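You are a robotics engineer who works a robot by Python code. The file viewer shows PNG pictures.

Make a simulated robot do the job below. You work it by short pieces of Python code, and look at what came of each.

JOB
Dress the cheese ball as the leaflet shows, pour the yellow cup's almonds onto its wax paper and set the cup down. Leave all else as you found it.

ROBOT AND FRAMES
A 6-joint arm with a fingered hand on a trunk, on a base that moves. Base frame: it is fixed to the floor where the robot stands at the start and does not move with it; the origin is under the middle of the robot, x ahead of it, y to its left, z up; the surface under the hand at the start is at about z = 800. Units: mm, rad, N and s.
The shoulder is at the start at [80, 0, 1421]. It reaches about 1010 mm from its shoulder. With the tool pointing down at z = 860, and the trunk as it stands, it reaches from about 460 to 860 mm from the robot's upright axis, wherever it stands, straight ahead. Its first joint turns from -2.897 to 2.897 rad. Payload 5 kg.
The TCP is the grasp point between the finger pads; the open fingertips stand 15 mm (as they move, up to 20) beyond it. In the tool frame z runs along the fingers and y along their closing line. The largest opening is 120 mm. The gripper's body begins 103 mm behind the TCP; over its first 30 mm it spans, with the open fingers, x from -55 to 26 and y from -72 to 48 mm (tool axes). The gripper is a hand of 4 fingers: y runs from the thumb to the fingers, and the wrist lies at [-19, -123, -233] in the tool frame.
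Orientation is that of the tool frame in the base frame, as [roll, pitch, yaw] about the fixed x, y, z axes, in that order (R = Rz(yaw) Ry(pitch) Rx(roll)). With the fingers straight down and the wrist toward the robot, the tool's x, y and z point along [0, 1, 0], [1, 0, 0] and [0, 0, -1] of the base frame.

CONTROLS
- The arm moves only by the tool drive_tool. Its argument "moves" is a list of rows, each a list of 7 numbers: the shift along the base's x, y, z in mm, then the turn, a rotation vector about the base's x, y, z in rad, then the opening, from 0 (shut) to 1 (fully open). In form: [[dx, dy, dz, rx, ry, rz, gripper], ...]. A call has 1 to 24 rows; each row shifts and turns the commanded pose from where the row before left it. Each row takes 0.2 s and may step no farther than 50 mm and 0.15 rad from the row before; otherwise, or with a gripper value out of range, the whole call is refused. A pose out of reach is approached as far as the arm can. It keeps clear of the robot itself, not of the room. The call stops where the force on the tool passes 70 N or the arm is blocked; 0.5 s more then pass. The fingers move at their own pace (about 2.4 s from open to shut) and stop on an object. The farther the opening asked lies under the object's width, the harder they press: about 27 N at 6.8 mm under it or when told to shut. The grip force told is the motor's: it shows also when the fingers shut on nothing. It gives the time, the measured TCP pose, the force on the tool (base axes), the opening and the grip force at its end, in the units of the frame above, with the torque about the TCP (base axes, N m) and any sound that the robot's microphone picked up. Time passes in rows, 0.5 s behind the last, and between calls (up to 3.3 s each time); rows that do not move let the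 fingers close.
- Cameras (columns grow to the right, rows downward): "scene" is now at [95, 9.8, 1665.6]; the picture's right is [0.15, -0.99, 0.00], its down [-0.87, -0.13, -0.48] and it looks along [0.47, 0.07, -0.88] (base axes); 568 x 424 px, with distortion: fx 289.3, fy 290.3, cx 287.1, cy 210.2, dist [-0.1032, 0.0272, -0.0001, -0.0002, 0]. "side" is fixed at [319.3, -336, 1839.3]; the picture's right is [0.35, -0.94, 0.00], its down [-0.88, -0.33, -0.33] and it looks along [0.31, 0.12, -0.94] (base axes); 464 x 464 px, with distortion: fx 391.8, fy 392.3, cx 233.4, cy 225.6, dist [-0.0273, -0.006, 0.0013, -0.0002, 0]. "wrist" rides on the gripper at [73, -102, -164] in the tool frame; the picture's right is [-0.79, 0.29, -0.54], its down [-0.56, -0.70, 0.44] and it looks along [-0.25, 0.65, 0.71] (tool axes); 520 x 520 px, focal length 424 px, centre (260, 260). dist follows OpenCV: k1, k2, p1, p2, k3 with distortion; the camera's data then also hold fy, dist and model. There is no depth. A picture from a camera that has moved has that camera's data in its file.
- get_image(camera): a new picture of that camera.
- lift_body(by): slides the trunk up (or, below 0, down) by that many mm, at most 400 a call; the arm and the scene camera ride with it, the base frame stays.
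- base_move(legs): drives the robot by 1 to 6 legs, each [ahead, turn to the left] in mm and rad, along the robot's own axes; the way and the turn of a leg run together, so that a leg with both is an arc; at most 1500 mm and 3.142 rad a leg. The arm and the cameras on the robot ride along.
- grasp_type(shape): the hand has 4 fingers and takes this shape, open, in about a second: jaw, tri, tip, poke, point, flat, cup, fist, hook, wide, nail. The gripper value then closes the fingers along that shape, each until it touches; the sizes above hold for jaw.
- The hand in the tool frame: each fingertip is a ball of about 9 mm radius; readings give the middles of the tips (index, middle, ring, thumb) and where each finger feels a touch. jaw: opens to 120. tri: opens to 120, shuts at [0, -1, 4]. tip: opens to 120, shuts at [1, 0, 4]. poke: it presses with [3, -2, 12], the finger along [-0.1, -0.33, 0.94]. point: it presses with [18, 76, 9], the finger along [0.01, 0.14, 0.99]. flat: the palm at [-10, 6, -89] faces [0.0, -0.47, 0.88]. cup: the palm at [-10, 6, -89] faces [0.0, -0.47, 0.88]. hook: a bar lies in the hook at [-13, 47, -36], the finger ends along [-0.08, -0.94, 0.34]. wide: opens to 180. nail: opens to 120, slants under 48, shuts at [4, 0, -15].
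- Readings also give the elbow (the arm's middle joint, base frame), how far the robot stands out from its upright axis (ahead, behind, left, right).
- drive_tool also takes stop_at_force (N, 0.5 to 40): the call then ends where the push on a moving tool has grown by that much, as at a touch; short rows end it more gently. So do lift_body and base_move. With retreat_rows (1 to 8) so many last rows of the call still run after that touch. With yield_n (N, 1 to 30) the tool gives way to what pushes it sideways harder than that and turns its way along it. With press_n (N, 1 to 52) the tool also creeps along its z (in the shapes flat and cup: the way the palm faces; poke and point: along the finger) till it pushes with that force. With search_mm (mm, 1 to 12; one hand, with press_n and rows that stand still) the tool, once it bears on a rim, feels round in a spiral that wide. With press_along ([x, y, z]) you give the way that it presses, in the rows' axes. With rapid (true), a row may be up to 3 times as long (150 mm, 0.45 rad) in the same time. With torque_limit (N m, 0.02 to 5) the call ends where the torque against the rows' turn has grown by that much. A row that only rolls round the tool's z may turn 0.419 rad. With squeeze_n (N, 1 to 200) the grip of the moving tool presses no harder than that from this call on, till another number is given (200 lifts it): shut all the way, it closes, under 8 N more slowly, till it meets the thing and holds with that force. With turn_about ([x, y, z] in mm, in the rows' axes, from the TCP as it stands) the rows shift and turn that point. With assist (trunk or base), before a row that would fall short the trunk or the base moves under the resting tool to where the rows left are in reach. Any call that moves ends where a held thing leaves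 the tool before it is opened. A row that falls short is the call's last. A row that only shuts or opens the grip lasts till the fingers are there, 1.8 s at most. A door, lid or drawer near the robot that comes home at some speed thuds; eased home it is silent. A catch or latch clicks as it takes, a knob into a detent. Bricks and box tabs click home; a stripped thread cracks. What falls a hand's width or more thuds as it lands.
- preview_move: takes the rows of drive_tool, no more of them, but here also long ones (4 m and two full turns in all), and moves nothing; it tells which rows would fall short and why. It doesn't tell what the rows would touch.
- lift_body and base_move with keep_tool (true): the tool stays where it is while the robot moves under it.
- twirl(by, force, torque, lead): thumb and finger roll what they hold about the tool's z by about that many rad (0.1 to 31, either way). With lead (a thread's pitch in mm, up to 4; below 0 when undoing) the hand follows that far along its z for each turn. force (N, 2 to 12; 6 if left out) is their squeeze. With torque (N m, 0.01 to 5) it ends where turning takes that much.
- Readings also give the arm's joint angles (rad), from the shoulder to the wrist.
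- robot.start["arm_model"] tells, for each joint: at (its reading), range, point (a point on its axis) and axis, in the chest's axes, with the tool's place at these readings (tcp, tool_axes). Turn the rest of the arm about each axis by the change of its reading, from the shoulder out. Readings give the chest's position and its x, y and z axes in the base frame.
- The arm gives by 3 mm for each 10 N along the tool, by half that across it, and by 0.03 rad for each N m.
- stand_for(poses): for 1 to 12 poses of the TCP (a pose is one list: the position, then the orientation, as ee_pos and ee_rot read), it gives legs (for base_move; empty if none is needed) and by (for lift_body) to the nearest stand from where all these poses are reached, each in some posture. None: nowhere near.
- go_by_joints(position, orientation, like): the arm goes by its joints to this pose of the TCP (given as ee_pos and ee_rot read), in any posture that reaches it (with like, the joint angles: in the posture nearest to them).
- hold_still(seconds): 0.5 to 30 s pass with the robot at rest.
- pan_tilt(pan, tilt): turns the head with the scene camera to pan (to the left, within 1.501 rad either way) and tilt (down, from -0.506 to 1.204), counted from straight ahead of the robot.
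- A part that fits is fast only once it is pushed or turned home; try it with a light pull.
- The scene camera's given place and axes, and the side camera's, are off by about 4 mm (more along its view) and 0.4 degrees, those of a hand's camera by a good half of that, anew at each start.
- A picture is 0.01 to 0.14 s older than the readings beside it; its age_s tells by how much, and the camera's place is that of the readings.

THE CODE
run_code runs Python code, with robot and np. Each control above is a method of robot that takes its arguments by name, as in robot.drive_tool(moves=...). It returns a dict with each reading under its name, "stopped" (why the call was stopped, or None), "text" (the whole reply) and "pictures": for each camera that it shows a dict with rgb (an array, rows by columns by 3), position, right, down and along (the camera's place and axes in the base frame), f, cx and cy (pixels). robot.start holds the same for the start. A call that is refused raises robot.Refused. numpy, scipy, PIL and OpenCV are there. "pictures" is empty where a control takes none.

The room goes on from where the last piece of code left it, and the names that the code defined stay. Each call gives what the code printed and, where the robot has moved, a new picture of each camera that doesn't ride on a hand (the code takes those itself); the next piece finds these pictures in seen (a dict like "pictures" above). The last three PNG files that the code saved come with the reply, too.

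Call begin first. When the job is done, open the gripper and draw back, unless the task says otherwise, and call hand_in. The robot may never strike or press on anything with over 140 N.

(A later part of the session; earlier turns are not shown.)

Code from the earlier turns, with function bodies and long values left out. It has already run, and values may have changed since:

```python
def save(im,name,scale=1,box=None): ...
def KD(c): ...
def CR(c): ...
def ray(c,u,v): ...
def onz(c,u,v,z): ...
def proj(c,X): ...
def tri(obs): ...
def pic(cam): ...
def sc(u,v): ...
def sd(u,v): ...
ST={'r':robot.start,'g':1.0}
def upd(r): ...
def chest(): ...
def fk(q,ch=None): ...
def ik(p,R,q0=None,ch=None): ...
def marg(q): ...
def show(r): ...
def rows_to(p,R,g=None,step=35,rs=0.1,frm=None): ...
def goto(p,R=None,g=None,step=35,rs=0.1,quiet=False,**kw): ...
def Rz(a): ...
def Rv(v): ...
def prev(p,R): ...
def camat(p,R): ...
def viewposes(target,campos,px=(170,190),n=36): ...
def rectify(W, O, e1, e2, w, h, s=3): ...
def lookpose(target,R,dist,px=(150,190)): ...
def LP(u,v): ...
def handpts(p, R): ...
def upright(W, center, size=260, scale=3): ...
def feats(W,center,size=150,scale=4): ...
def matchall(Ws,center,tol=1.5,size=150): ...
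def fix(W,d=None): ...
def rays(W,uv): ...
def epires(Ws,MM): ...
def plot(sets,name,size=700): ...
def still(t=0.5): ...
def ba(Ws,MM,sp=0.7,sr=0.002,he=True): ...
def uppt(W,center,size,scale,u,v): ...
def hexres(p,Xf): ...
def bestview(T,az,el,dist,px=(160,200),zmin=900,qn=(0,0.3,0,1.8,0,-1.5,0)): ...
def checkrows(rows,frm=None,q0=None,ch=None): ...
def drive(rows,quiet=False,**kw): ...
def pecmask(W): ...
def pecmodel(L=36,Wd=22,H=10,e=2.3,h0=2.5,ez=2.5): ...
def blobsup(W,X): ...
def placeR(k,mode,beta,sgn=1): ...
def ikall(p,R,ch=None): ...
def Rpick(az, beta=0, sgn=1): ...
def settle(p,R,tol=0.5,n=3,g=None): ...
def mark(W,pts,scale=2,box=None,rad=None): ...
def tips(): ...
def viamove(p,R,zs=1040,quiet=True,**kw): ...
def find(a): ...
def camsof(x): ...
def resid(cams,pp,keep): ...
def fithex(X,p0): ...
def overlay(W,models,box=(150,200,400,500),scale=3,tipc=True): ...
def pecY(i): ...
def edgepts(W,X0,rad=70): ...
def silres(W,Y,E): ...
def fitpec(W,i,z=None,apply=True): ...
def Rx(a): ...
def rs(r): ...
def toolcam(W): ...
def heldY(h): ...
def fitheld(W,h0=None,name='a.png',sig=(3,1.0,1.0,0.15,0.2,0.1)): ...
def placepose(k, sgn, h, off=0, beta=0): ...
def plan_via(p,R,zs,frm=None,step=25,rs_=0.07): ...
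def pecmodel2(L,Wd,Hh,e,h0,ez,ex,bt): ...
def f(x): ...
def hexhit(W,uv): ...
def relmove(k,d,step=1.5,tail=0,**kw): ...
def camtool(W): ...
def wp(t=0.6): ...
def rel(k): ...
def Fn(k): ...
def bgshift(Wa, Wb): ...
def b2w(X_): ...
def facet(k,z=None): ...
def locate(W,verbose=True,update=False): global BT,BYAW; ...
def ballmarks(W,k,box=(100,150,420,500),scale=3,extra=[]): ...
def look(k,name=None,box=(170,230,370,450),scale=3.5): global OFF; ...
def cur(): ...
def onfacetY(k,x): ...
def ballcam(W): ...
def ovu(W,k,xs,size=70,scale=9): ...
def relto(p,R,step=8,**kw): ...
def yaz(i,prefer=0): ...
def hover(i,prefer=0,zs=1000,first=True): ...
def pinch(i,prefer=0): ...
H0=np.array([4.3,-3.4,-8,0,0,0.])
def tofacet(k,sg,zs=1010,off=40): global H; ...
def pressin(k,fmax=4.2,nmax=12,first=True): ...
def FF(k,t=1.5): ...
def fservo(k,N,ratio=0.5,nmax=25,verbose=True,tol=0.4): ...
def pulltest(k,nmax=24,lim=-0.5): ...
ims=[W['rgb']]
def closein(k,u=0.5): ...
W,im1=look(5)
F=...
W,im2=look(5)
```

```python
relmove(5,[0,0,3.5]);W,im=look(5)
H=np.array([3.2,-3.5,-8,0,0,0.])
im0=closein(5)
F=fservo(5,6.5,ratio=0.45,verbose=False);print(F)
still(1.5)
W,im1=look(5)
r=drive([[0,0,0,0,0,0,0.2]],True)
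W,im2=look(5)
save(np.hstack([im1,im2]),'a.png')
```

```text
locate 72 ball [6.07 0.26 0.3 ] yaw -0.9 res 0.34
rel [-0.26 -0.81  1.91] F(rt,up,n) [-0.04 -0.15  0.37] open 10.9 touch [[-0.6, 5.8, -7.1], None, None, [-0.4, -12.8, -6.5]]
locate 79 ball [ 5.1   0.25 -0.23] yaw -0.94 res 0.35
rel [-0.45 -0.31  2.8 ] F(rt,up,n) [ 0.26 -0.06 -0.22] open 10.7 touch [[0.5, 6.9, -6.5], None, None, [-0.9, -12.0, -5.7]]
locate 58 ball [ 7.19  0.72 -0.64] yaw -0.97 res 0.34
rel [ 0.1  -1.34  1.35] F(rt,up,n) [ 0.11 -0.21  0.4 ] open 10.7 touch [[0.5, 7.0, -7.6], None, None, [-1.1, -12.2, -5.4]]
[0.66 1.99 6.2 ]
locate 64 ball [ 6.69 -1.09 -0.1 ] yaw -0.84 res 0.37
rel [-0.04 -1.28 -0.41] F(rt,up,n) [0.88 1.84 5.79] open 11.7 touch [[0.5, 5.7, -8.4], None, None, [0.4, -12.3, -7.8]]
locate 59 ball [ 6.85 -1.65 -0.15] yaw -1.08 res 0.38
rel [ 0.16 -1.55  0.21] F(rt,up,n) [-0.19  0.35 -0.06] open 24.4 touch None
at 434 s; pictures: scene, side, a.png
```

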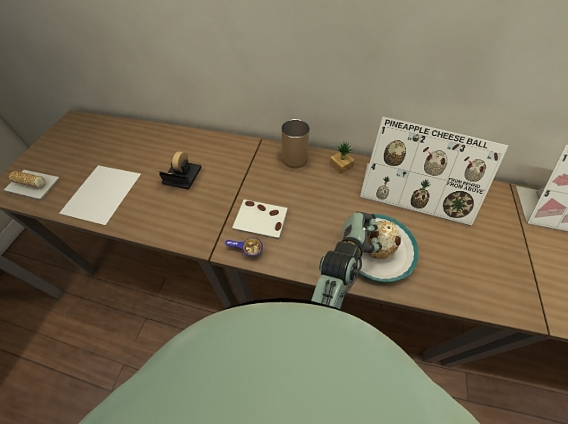

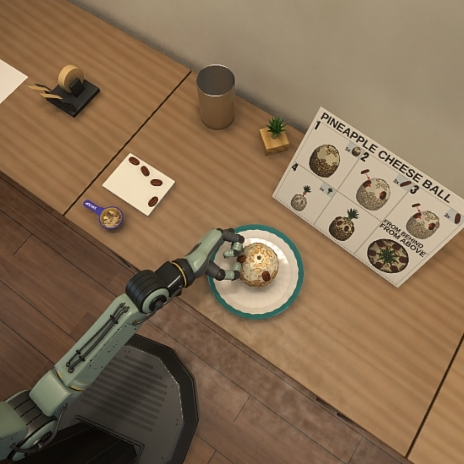

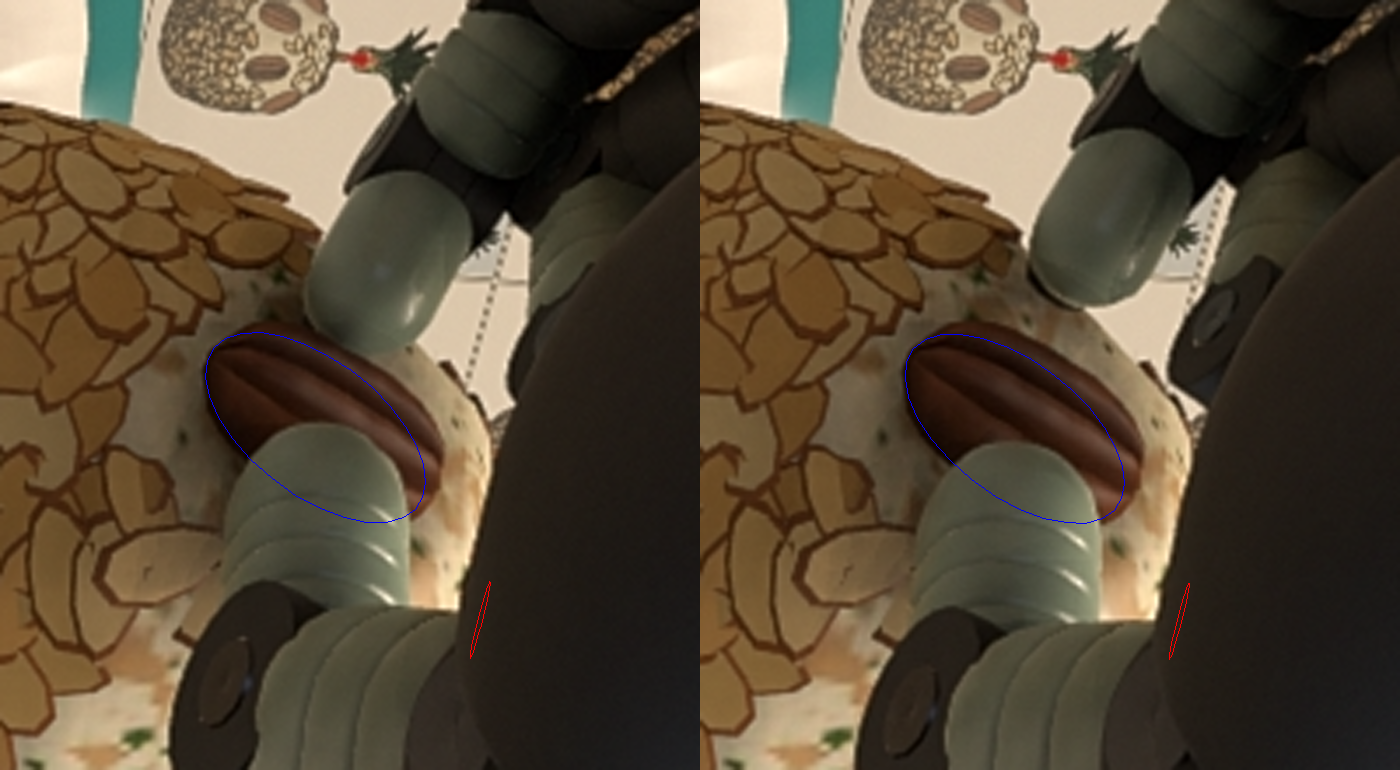

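```python
relmove(5,[0,0,10],step=2);relmove(5,[0,0,22],step=8)
r=drive([[0,0,0,0,0,0,0.0]]*2,True,squeeze_n=5);rs(r)
Wr1,im=look(5,'a.png',(100,200,400,480),3)
def facetimg(W,k,s=10):
    W2=ballcam(W);c,n,up,rt=facet(k);return rectify(W2,c-30*rt+32*up,rt,-up,60,70,s)
save(facetimg(Wr1,5),'b.png')
```

```text
pos [550.8, -253.7, 917.7] F [0.2, -0.5, 0.1] [-0.01, -0.26, -0.05] open 0.0 gf 5.1 tips [6.1, 4.5, -14.8] [3.1, -9.5, -16.9] touch None None 
locate 156 ball [ 5.52 -0.83  0.44] yaw -0.67 res 0.24
rel [-0.03 -1.94 27.62] F(rt,up,n) [-0.07 -0.04  0.1 ] open 0.0 touch None
at 439 s; pictures: scene, side, a.png, b.png
```

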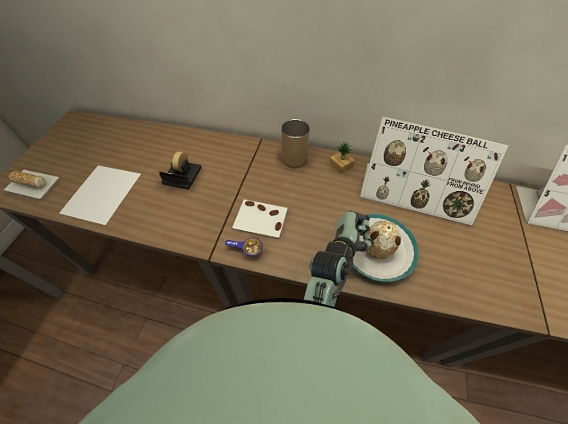

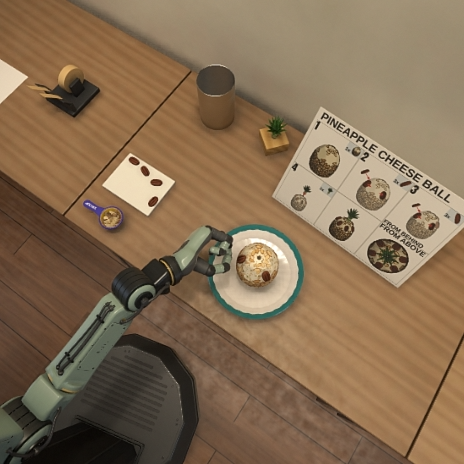

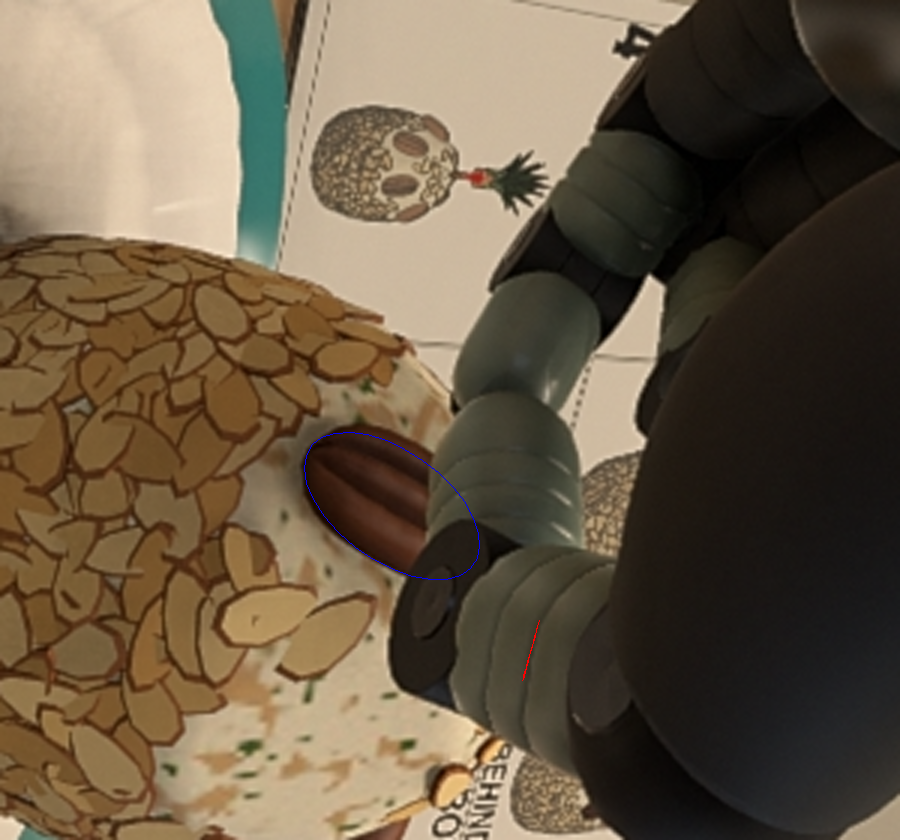

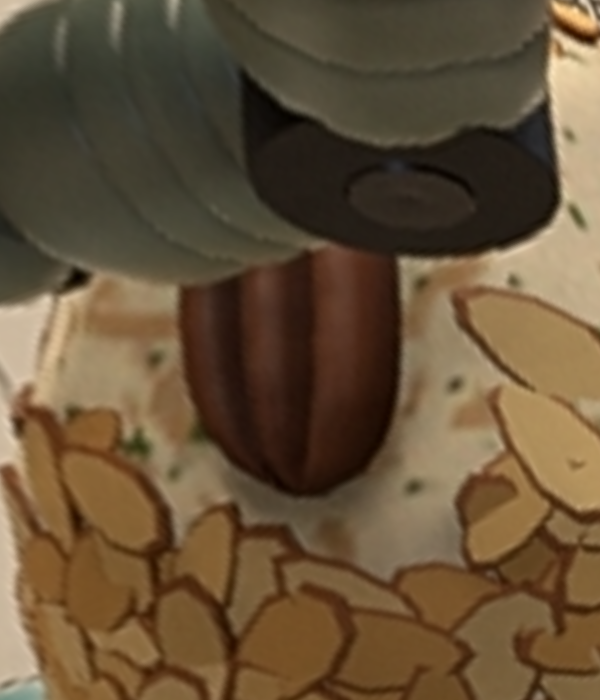

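```python
H=np.array([4.6,-2.5,-8,0,0,0.])
d=rel(5);d0=d.copy();relmove(5,[-d[0],3-d[1],12-d[2]],step=4);W,im=look(5)
d=rel(5);relmove(5,[-d[0],3-d[1],9.5-d[2]],step=1);W,im0=look(5)
F=fservo(5,6,ratio=0.55,nmax=12)
W,im1=look(5)
save(np.hstack([im0,im1]),'a.png')
```

```text
locate 138 ball [ 7.73 -1.85 -0.3 ] yaw -0.61 res 0.26
rel [ 0.49  2.74 11.94] F(rt,up,n) [-0.37 -0.28 -0.25] open 0.0 touch None
locate 133 ball [ 5.76 -0.04 -0.93] yaw -0.69 res 0.26
rel [0.02 2.7  9.57] F(rt,up,n) [-0.   -0.1  -0.13] open 0.0 touch None
0 [ 0.   0.  -0.6] [ 0.17  0.18 -0.44] 0.0  []
1 [ 0.   0.  -0.6] [-0.23 -0.24 -0.16] 0.0  []
2 [ 0.   0.  -0.6] [ 0.38  0.07 -0.12] 0.0  []
3 [ 0.   0.  -0.6] [0.18 0.37 0.22] 0.0  []
4 [ 0.   0.  -0.6] [-0.14 -0.28  0.8 ] 0.0  []
5 [-0.02 -0.34 -0.45] [0.6  0.14 0.32] 0.0  []
6 [ 0.   0.  -0.6] [0.6  0.57 2.34] 0.0  []
7 [ 0.09 -0.34 -0.45] [-0.23  1.06  2.94] 0.0  []
8 [-0.03 -0.3  -0.45] [-0.31  1.39  2.82] 0.0  []
9 [-0.05 -0.22 -0.45] [-0.25  1.17  4.24] 0.0  []
10 [-0.04 -0.44 -0.45] [-0.41  1.14  4.79] 0.0  []
11 [-0.06 -0.48 -0.15] [0.93 1.28 4.1 ] 0.0  []
locate 135 ball [ 7.37 -1.06 -0.08] yaw -0.55 res 0.26
rel [-0.79  0.77  6.3 ] F(rt,up,n) [0.45 0.96 3.83] open 0.0 touch None
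at 454 s; pictures: scene, side, a.png
```

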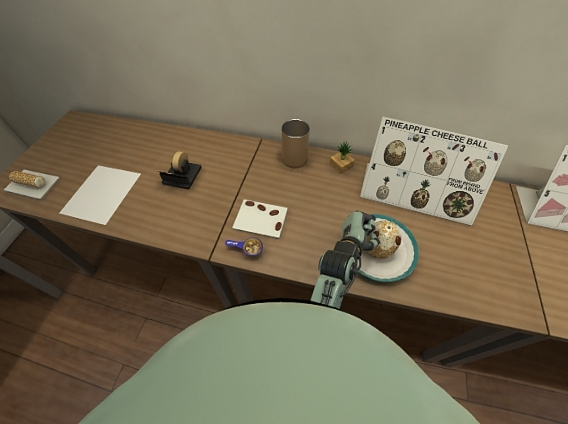

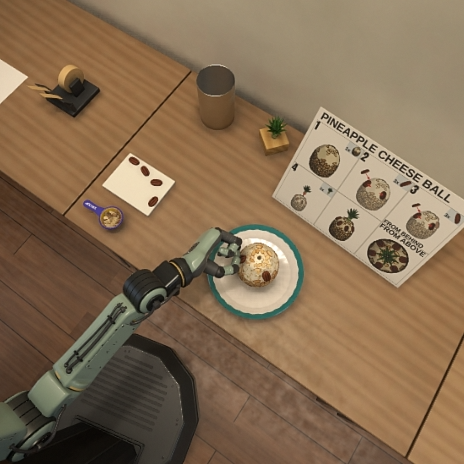

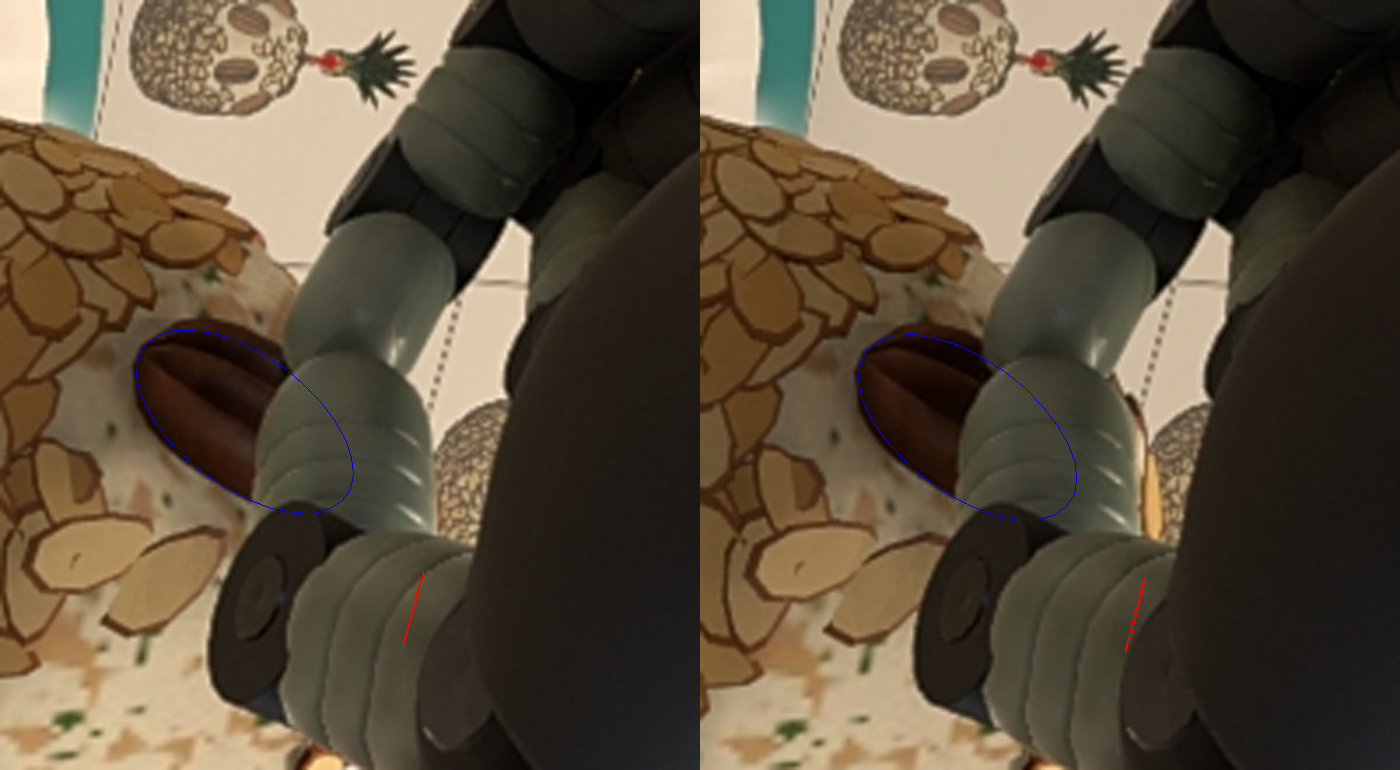

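```python
relmove(5,[0,0,6],step=1.5);W,im=look(5);d=rel(5);relmove(5,d0-d,step=5)
Wr2,im=look(5)
def cmpseat(Wa,Wb,k):
    A=facetimg(Wa,k);B_=facetimg(Wb,k)
    return np.hstack([A,B_,np.clip(128+2*(A.astype(int)-B_),0,255)])
save(cmpseat(Wr1,Wr2,5),'a.png',0.8)
relmove(5,[0,0,35],step=8)
r=upd(robot.grasp_type(shape='poke'));ST['g']=1;rs(r);print(r['fingertips'])
W=fix(wp());p,R=W['tool'];save(mark(W,p+np.array(r['fingertips'])@R.T,2,None,9),'b.png')
```

```text
locate 137 ball [ 6.86 -2.32 -1.19] yaw -0.73 res 0.22
rel [-1.41  0.71 10.62] F(rt,up,n) [-0.07  0.25 -0.21] open 0.0 touch None
locate 171 ball [ 6.64 -1.01 -1.21] yaw -0.48 res 0.22
rel [-1.05 -4.18 26.74] F(rt,up,n) [-0.26  0.37 -0.12] open 0.0 touch None
  pos [542.0, -225.3, 933.6] F [0.0, -0.5, 0.3] None open 0.0 gf 0.1 tips [1.4, 9.9, 5.6] [14.1, -0.2, -44.4] touch None None 
[[1.4, 9.9, 5.6], [-12.3, -4.7, -52.5], [-33.0, -7.6, -58.2], [14.1, -0.2, -44.4]]
at 461 s; pictures: scene, side, a.png, b.png
```

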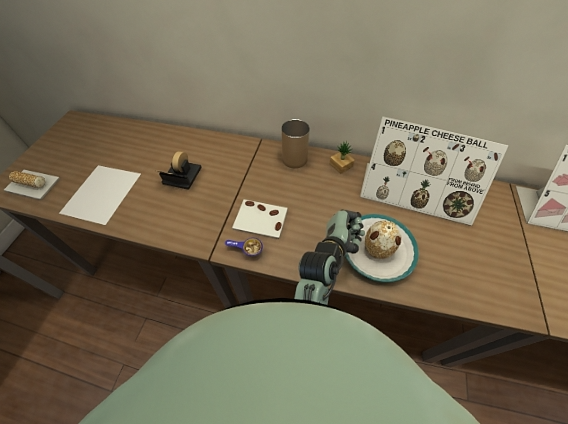

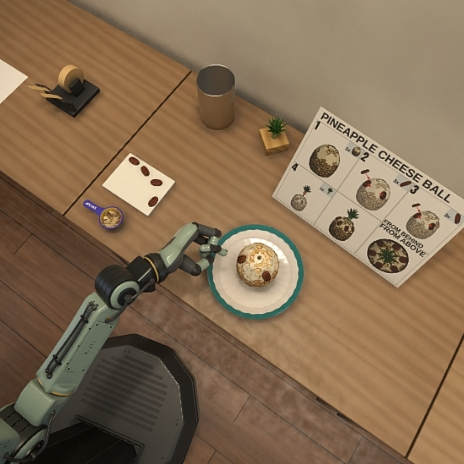

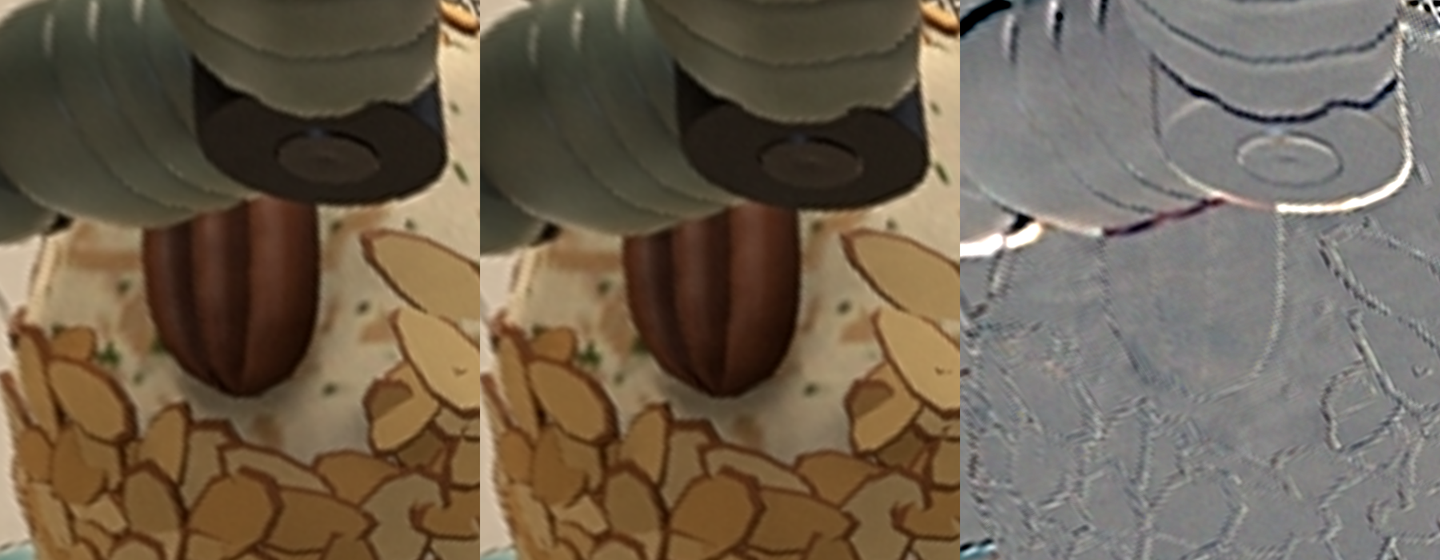

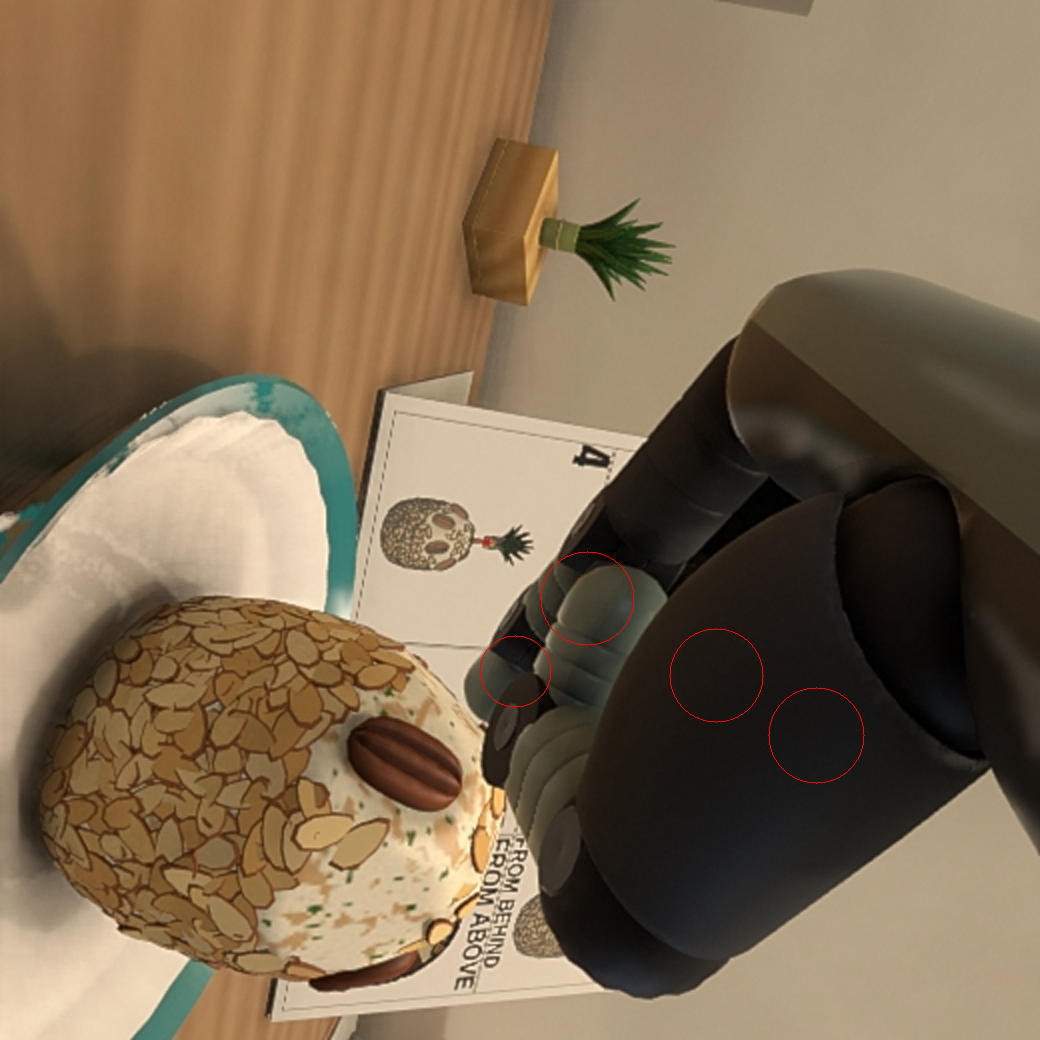

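```python
r=still(1.0);print(r['fingertips']);tp=np.array(r['fingertips'][0])
H=np.array([tp[0],tp[1],tp[2]+9-3,0,0,0.])   # rel n = gap of the pad to the facet
W,im=look(5)
d=rel(5);relmove(5,[-d[0],3-d[1],18-d[2]],step=5);W,im=look(5)
d=rel(5);relmove(5,[-d[0],3-d[1],12-d[2]],step=1.5);W,im0=look(5);print(ST['r']['fingertips'])
F=fservo(5,4,ratio=0.6,nmax=14)
W,im1=look(5);print(ST['r']['fingertips'])
save(np.hstack([im0,im1]),'a.png')
```

```text
[[3.7, 1.0, 4.3], [-11.4, -4.3, -56.2], [-33.1, -8.0, -64.9], [8.1, -3.9, -48.8]]
locate 202 ball [ 6.5  -1.65  0.41] yaw -0.57 res 0.21
rel [-3.64 -2.12 42.98] F(rt,up,n) [ 0.22 -0.11 -0.07] open 0.0 touch None
locate 191 ball [ 6.55 -0.88 -1.14] yaw -0.59 res 0.23
rel [-0.71  3.06 18.94] F(rt,up,n) [ 0.35 -0.04 -0.01] open 0.0 touch None
locate 186 ball [ 6.68 -1.38 -0.37] yaw -0.65 res 0.22
rel [ 0.91  2.78 12.42] F(rt,up,n) [-0.14  0.12  0.19] open 0.0 touch None
[[3.7, 1.0, 4.3], [-11.4, -4.3, -56.2], [-33.1, -8.0, -64.9], [8.1, -3.9, -48.8]]
0 [ 0.   0.  -0.6] [ 0.32 -0.38 -0.06] 0.0  []
1 [ 0.   0.  -0.6] [-0.19  0.05  0.11] 0.0  []
2 [ 0.   0.  -0.6] [-0.29  0.18  0.06] 0.0  []
3 [ 0.   0.  -0.6] [ 0.63 -0.17  0.4 ] 0.0  []
4 [ 0.   0.  -0.6] [0.06 0.18 0.4 ] 0.0  []
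5 [ 0.   0.  -0.6] [ 0.05 -0.08  0.32] 0.0  []
6 [ 0.   0.  -0.6] [-0.3  -0.4   0.86] 0.0  []
7 [-0.05 -0.4  -0.45] [-0.23  0.59  3.1 ] 0.0  []
8 [-0.03 -0.4  -0.15] [-0.5   1.25  3.32] 0.0  []
9 [-0.07 -0.25 -0.45] [-0.38  1.31  4.6 ] 0.0  []
locate 201 ball [ 7.66 -2.45 -0.58] yaw -0.92 res 0.22
rel [0.94 0.84 9.19] F(rt,up,n) [0.03 0.56 4.13] open 0.0 touch [[6.5, 3.8, 14.1], None, None, None]
[[4.0, 0.7, 3.9], [-11.4, -4.3, -56.2], [-33.1, -8.0, -64.9], [8.1, -3.9, -48.8]]
at 477 s; pictures: scene, side, a.png
```

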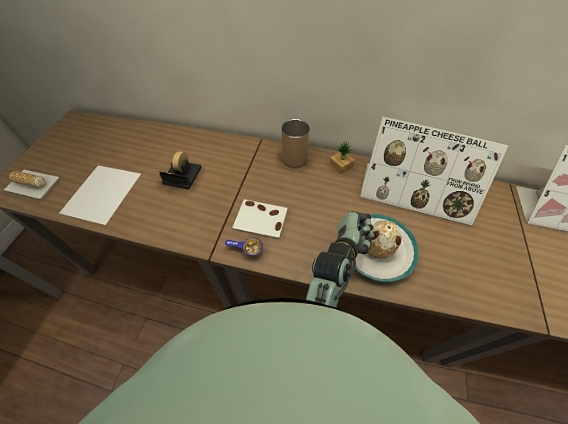

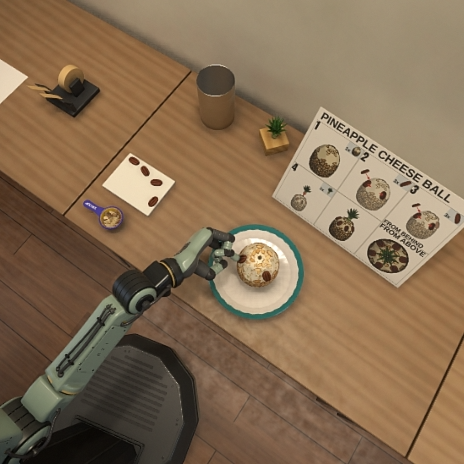

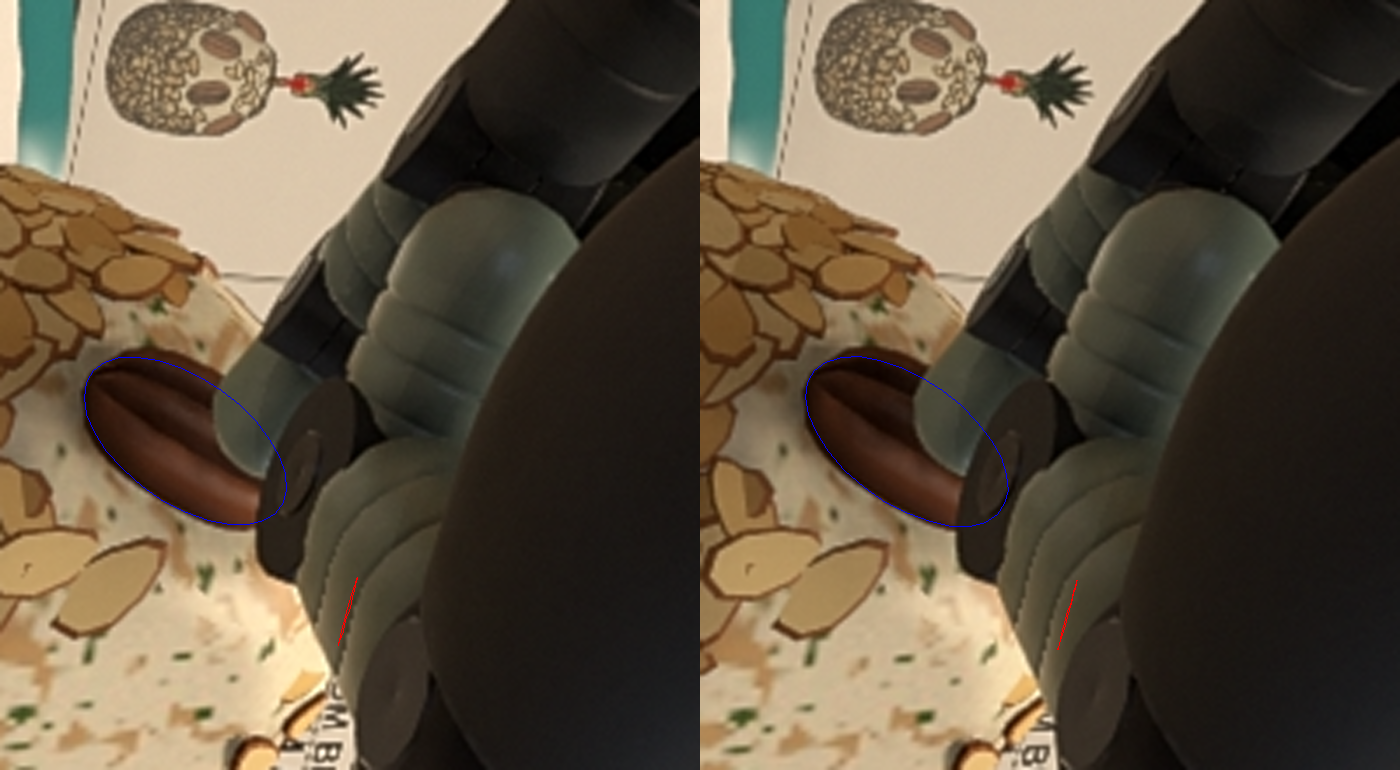

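```python
relmove(5,[0,0,6],step=1.5);relmove(5,[0,0,22],step=6);W,im=look(5)
p0,R0=placepose(5,-1,np.zeros(6),0);c,n,up,rt=facet(5)
for a in (-0.4,-0.5):
    R=R0@Rx(a);p=c+3*up+n*(9+30)-R@tp
    print(a,p,checkrows(rows_to(p,R)),prev(p,R))
    print(handpts(p-n*21,R))
```

```text
locate 216 ball [ 7.69 -1.44 -0.76] yaw -0.88 res 0.19
rel [ 1.4   0.08 34.82] F(rt,up,n) [ 0.17 -0.12  0.26] open 0.0 touch None
-0.4 [ 542.08 -240.68  932.57] (np.float64(5.161184117045762e-13), 0.5367894726402058, array([ 0.62, -0.24,  0.  ,  1.98,  0.79, -0.59, -1.92]), np.float64(994.3508946570525)) every row is in reach
fingertips at the last pose, as now bent (base frame): [[544.0, -241.0, 928.0], [507.0, -211.0, 969.0], [502.0, -218.0, 990.0], [509.0, -206.0, 948.0]]
[[ 570.86 -241.17  927.92]
 [ 522.89 -275.27  916.24]
 [ 575.4  -194.61  953.14]
 [ 469.6  -258.98  933.42]
 [ 488.27 -191.53  968.1 ]
 [ 540.97 -220.44  990.18]
 [ 411.   -192.28  979.44]
 [ 314.49 -181.89 1021.83]
 [ 359.59 -171.63  914.47]]
-0.5 [ 541.81 -241.    932.44] (np.float64(3.4097695877039457e-13), 0.5364054061158763, array([ 0.7 , -0.23,  0.  ,  1.93,  1.05, -0.69, -2.16]), np.float64(990.326465138043)) every row is in reach
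fingertips at the last pose, as now bent (base frame): [[544.0, -241.0, 928.0], [503.0, -215.0, 967.0], [497.0, -222.0, 988.0], [505.0, -210.0, 947.0]]
[[ 568.72 -239.58  929.13]
 [ 524.5  -277.51  914.76]
 [ 567.99 -193.19  955.05]
 [ 469.24 -266.13  929.49]
 [ 480.31 -197.86  965.79]
 [ 534.21 -222.45  990.09]
 [ 402.95 -205.44  973.34]
 [ 303.99 -204.05 1011.1 ]
 [ 353.09 -188.31  906.18]]
at 480 s; pictures: scene, side
```

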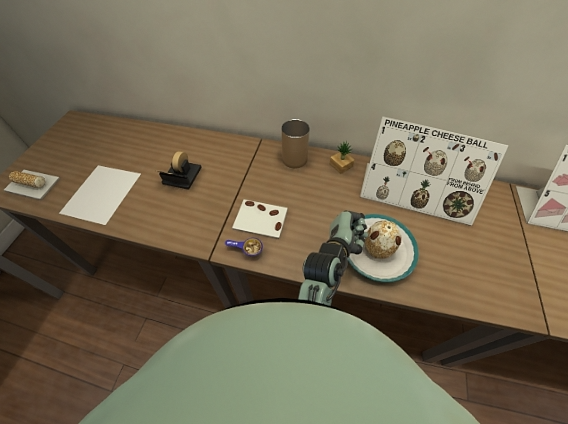

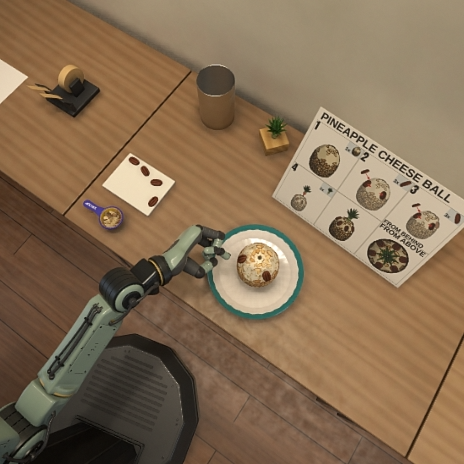

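```python
R=R0@Rx(-0.5);p=c+3*up+n*(9+30)-R@tp
goto(p,R,step=5,rs=0.05,quiet=True)
H=np.r_[tp+R.T@(-n)*6,0,0,0]
Wr3,im=look(5);d3=rel(5)
d=rel(5);relmove(5,[-d[0],4-d[1],15-d[2]],step=4);W,im=look(5)
d=rel(5);relmove(5,[-d[0],4-d[1],10.5-d[2]],step=1.5);W,im0=look(5)
F=fservo(5,6,ratio=0.65,nmax=16)
W,im1=look(5);print(ST['r']['fingertips'])
save(np.hstack([im0,im1]),'a.png')
```

```text
locate 172 ball [ 7.29 -2.14  0.94] yaw -1.09 res 0.25
rel [-0.57  3.54 30.7 ] F(rt,up,n) [0.07 0.05 0.12] open 0.0 touch None
locate 186 ball [ 8.41 -2.67 -0.39] yaw -0.83 res 0.25
rel [-0.14  4.15 15.62] F(rt,up,n) [ 0.19 -0.07 -0.34] open 0.0 touch None
locate 199 ball [ 7.05 -2.61 -0.12] yaw -0.86 res 0.27
rel [1.05 4.52 9.31] F(rt,up,n) [ 0.12  0.02 -0.49] open 0.0 touch None
0 [ 0.   0.  -0.6] [ 0.38 -0.29 -0.1 ] 0.0  []
1 [ 0.   0.  -0.6] [-0.24 -0.59  0.16] 0.0  []
2 [ 0.   0.  -0.6] [-0.18  0.25  0.01] 0.0  []
3 [ 0.   0.  -0.6] [-0.02  0.09  0.03] 0.0  []
4 [ 0.   0.  -0.6] [0.35 0.04 0.23] 0.0  []
5 [ 0.   0.  -0.6] [ 0.04 -0.41  0.9 ] 0.0  []
6 [ 0.01 -0.43 -0.45] [ 0.1  -0.02  0.73] 0.0  []
7 [ 0.   0.  -0.6] [-0.43  0.07  2.55] 0.0  []
8 [-0.06 -0.56 -0.15] [-0.37  0.75  2.62] 0.0  []
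9 [-0.06 -0.42 -0.45] [0.15 0.67 3.8 ] 0.0  []
10 [ 0.02 -0.6  -0.15] [-0.34  2.31  4.3 ] 0.0  []
11 [-0.05 -0.32 -0.45] [0.11 1.69 4.67] 0.0  []
12 [ 0.02 -0.49 -0.15] [0.43 2.52 4.83] 0.0  []
13 [ 0.06 -0.3  -0.45] [-0.13  2.88  5.05] 0.0  []
14 [-0.02 -0.22 -0.45] [1.67 2.69 4.97] 0.0  []
15 [ 0.2  -0.27 -0.45] [2.35 2.05 4.4 ] 0.0  []
locate 199 ball [ 8.15 -2.6  -0.28] yaw -1.26 res 0.28
rel [2.27 1.06 5.63] F(rt,up,n) [1.85 1.97 4.18] open 0.0 touch [[2.1, -0.2, 10.5], None, None, None]
[[3.0, 3.3, 4.1], [-11.4, -4.3, -56.2], [-33.1, -8.0, -64.9], [8.1, -3.9, -48.8]]
at 502 s; pictures: scene, side, a.png
```

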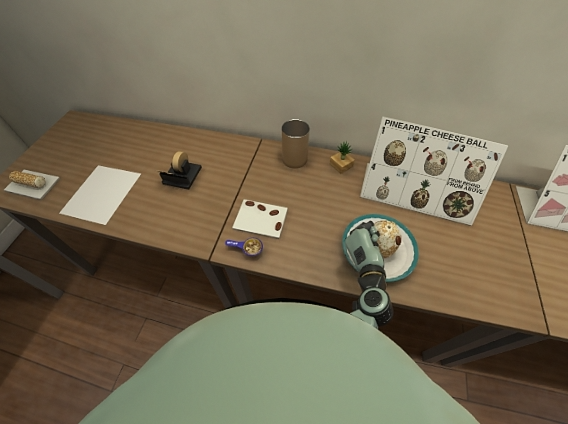

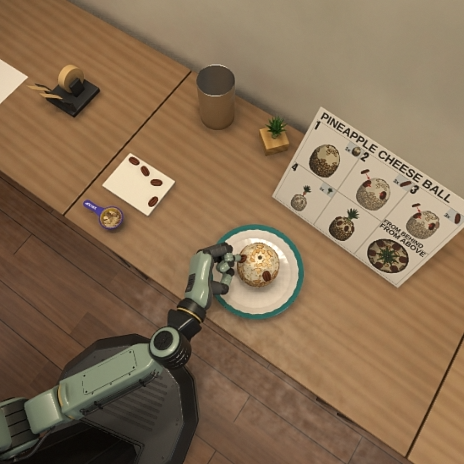

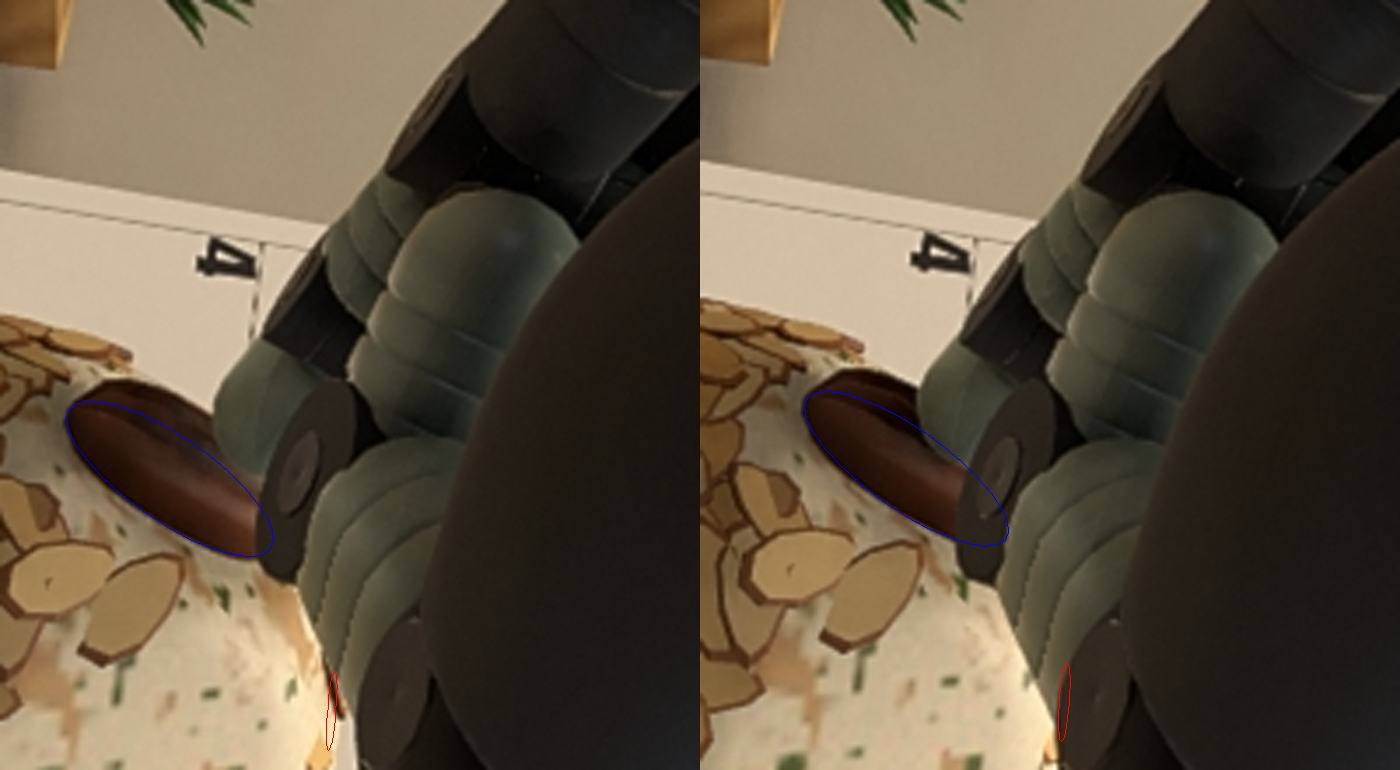

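```python
relmove(5,[-0.5,2,5],step=1.0);W,im=look(5);d=rel(5);relmove(5,d3-d,step=4)
Wr4,im=look(5)
save(cmpseat(Wr3,Wr4,5),'b.png',0.8)
relmove(5,[0,10,30],step=8)
p,R=cur();goto(p+[0,20,40],R,quiet=True)
upd(robot.grasp_type(shape='nail'));ST['g']=1
hover(2)
```

```text
locate 179 ball [ 7.9  -1.56  0.2 ] yaw -1.2 res 0.23
rel [0.51 2.18 8.66] F(rt,up,n) [ 0.28  0.1  -0.18] open 0.0 touch None
locate 174 ball [ 7.31 -2.71 -0.44] yaw -1.23 res 0.25
rel [ 0.36  3.97 29.97] F(rt,up,n) [-0.14  0.13 -0.15] open 0.0 touch None
pec 2 [700.97  43.98 105.58] d [-2.24  0.42 -0.69] n 100 res 0.04 0.25
pec 2 [702.16  42.5  105.4 ] d [ 1.19 -1.48 -0.18] n 74 res 0.06 0.29
pecan in tool [ 4.12 -1.2   8.26] tips [3.9, 24.6, -14.5] [4.2, -25.9, -15.7]
at 520 s; pictures: scene, side, b.png, a.png
```

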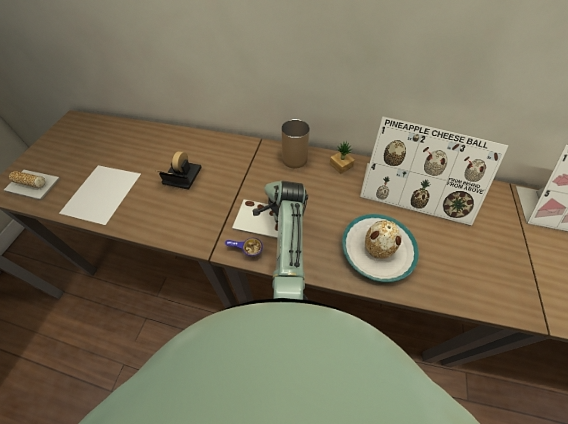

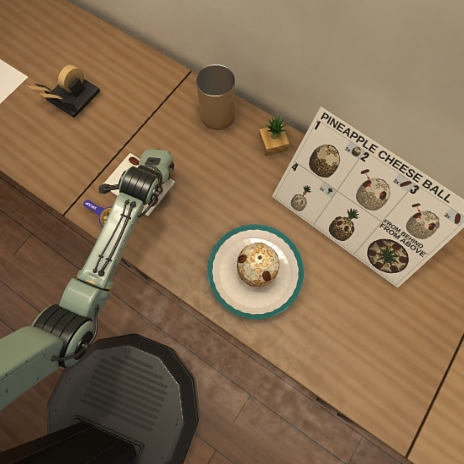

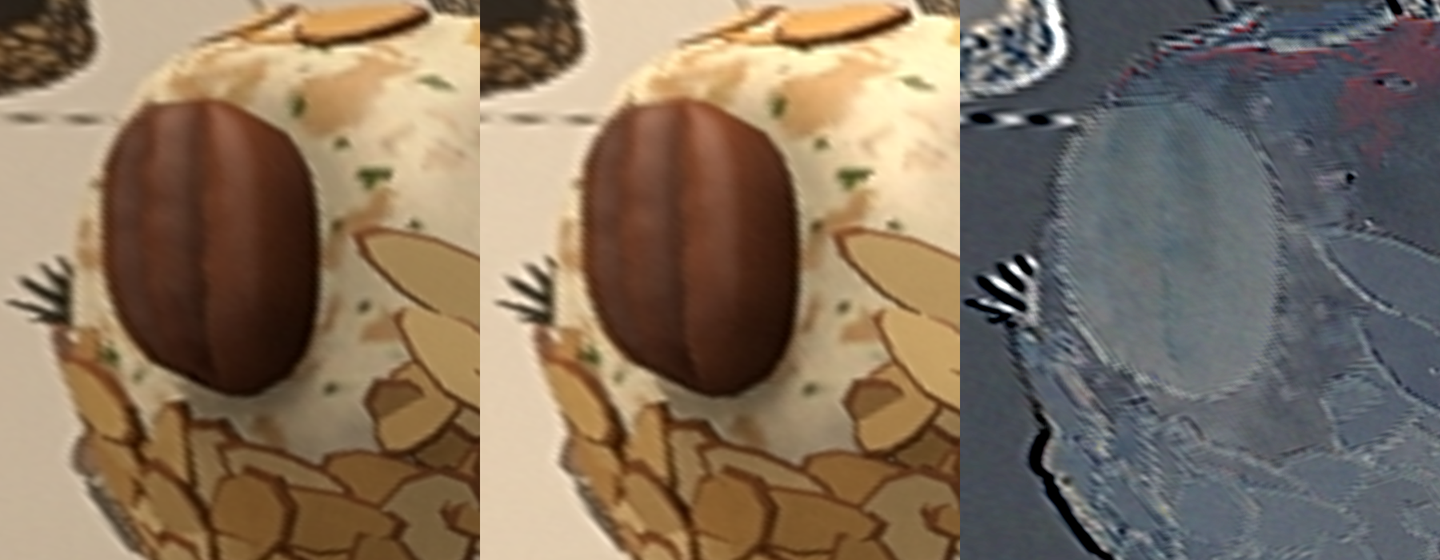

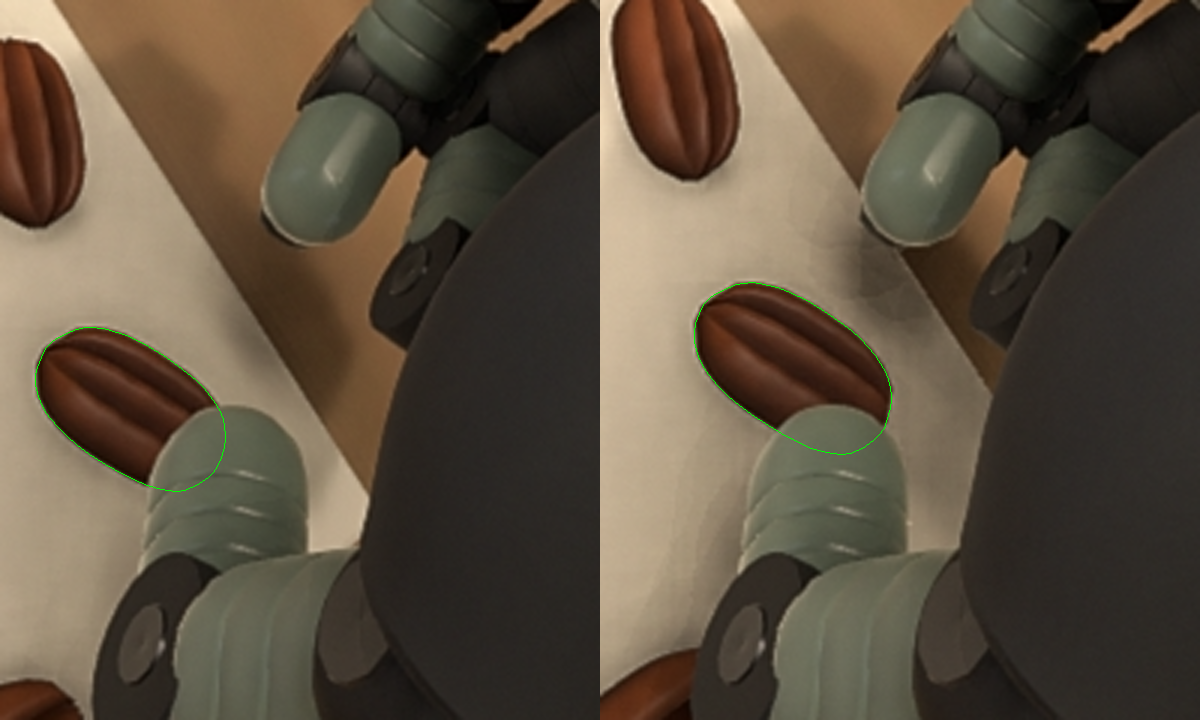

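```python
pinch(2)
r=drive([[0,0,8,0,0,0,0.0]]*4,True);rs(r)
H=H0.copy()
for sg in (-1,1):
  for off in (40,0):
    p,R=placepose(0,sg,H,off);rows=plan_via(p,R,1010);print(sg,off,p,checkrows(rows),len(rows));print(prev(p,R)[:150])
```

```text
pos [704.5, 39.9, 809.1] F [0.7, 0.9, 3.4] [0.27, 0.07, 1.44] open 33.9 gf 0.1 tips [3.9, 24.6, -14.5] [2.5, -26.5, -17.3] touch [None, None, None, [0.5, -49.3, -11.2]] None 
  pos [704.7, 39.1, 807.8] F [-1.2, -0.7, 2.1] [0.53, -0.32, 1.7] open 11.0 gf 5.3 tips [5.5, 12.8, -14.1] [2.8, -21.2, -15.8] touch [[-0.2, 5.7, -6.4], None, None, [-0.9, -11.7, -6.3]] None 
  pos [702.6, 39.5, 821.7] F [-0.3, 0.7, -0.5] None open 10.7 gf 5.3 tips [5.5, 12.8, -14.1] [2.8, -21.2, -15.8] touch [[0.6, 6.5, -7.3], None, None, [-2.2, -13.8, -7.5]] None 
  pos [702.7, 39.5, 821.5] F [-0.2, 0.6, 1.5] [-0.14, -0.03, -0.12] open 10.7 gf 4.8 tips [5.5, 12.8, -14.1] [2.8, -21.2, -15.8] touch [[-0.4, 6.2, -6.9], None, None, [-1.4, -13.5, -7.1]] None 
  pos [703.4, 39.0, 855.0] F [0.0, 0.2, 0.0] None open 10.7 gf 4.7 tips [5.5, 12.8, -14.1] [2.8, -21.2, -15.8] touch [[-0.2, 6.4, -7.3], None, None, [-2.1, -13.1, -6.8]] None 
-1 40 [ 498.82 -291.02  926.71] (np.float64(4.771061245312459e-12), 0.30178183152803073, array([ 1.06,  0.09,  0.  ,  1.72,  1.16, -1.61, -2.57]), np.float64(1005.5417403782574)) 32
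every row is in reach
fingertips at the last pose, as now bent (base frame): [[488.0, -274.0, 928.0], [447.0, -280.0, 969.0], [450.0, -284.0, 992.0], 
-1 0 [ 532.28 -300.02  906.73] (np.float64(7.40268793613016e-12), 0.35554899845907495, array([ 1.  ,  0.14,  0.  ,  1.59,  1.15, -1.53, -2.61]), np.float64(1002.0486642213293)) 33
every row is in reach
fingertips at the last pose, as now bent (base frame): [[522.0, -283.0, 908.0], [481.0, -289.0, 949.0], [483.0, -293.0, 972.0], 
1 40 [ 492.91 -296.47  919.26] (np.float64(8.024879752030327e-13), 0.34164760469214794, array([ 0.47, -0.27,  0.  ,  1.96, -0.74, -0.73,  2.05]), np.float64(990.9224117771155)) 44
every row is in reach
fingertips at the last pose, as now bent (base frame): [[480.0, -306.0, 929.0], [433.0, -275.0, 942.0], [415.0, -268.0, 927.0], 
1 0 [ 526.37 -305.47  899.28] (np.float64(6.843200915894179e-13), 0.3954120499001399, array([ 0.45, -0.18,  0.  ,  1.83, -0.8 , -0.71,  2.13]), np.float64(970.9371384408341)) 45
every row is in reach
fingertips at the last pose, as now bent (base frame): [[514.0, -315.0, 909.0], [466.0, -284.0, 922.0], [449.0, -277.0, 907.0],
at 528 s; pictures: scene, side, b.png
```

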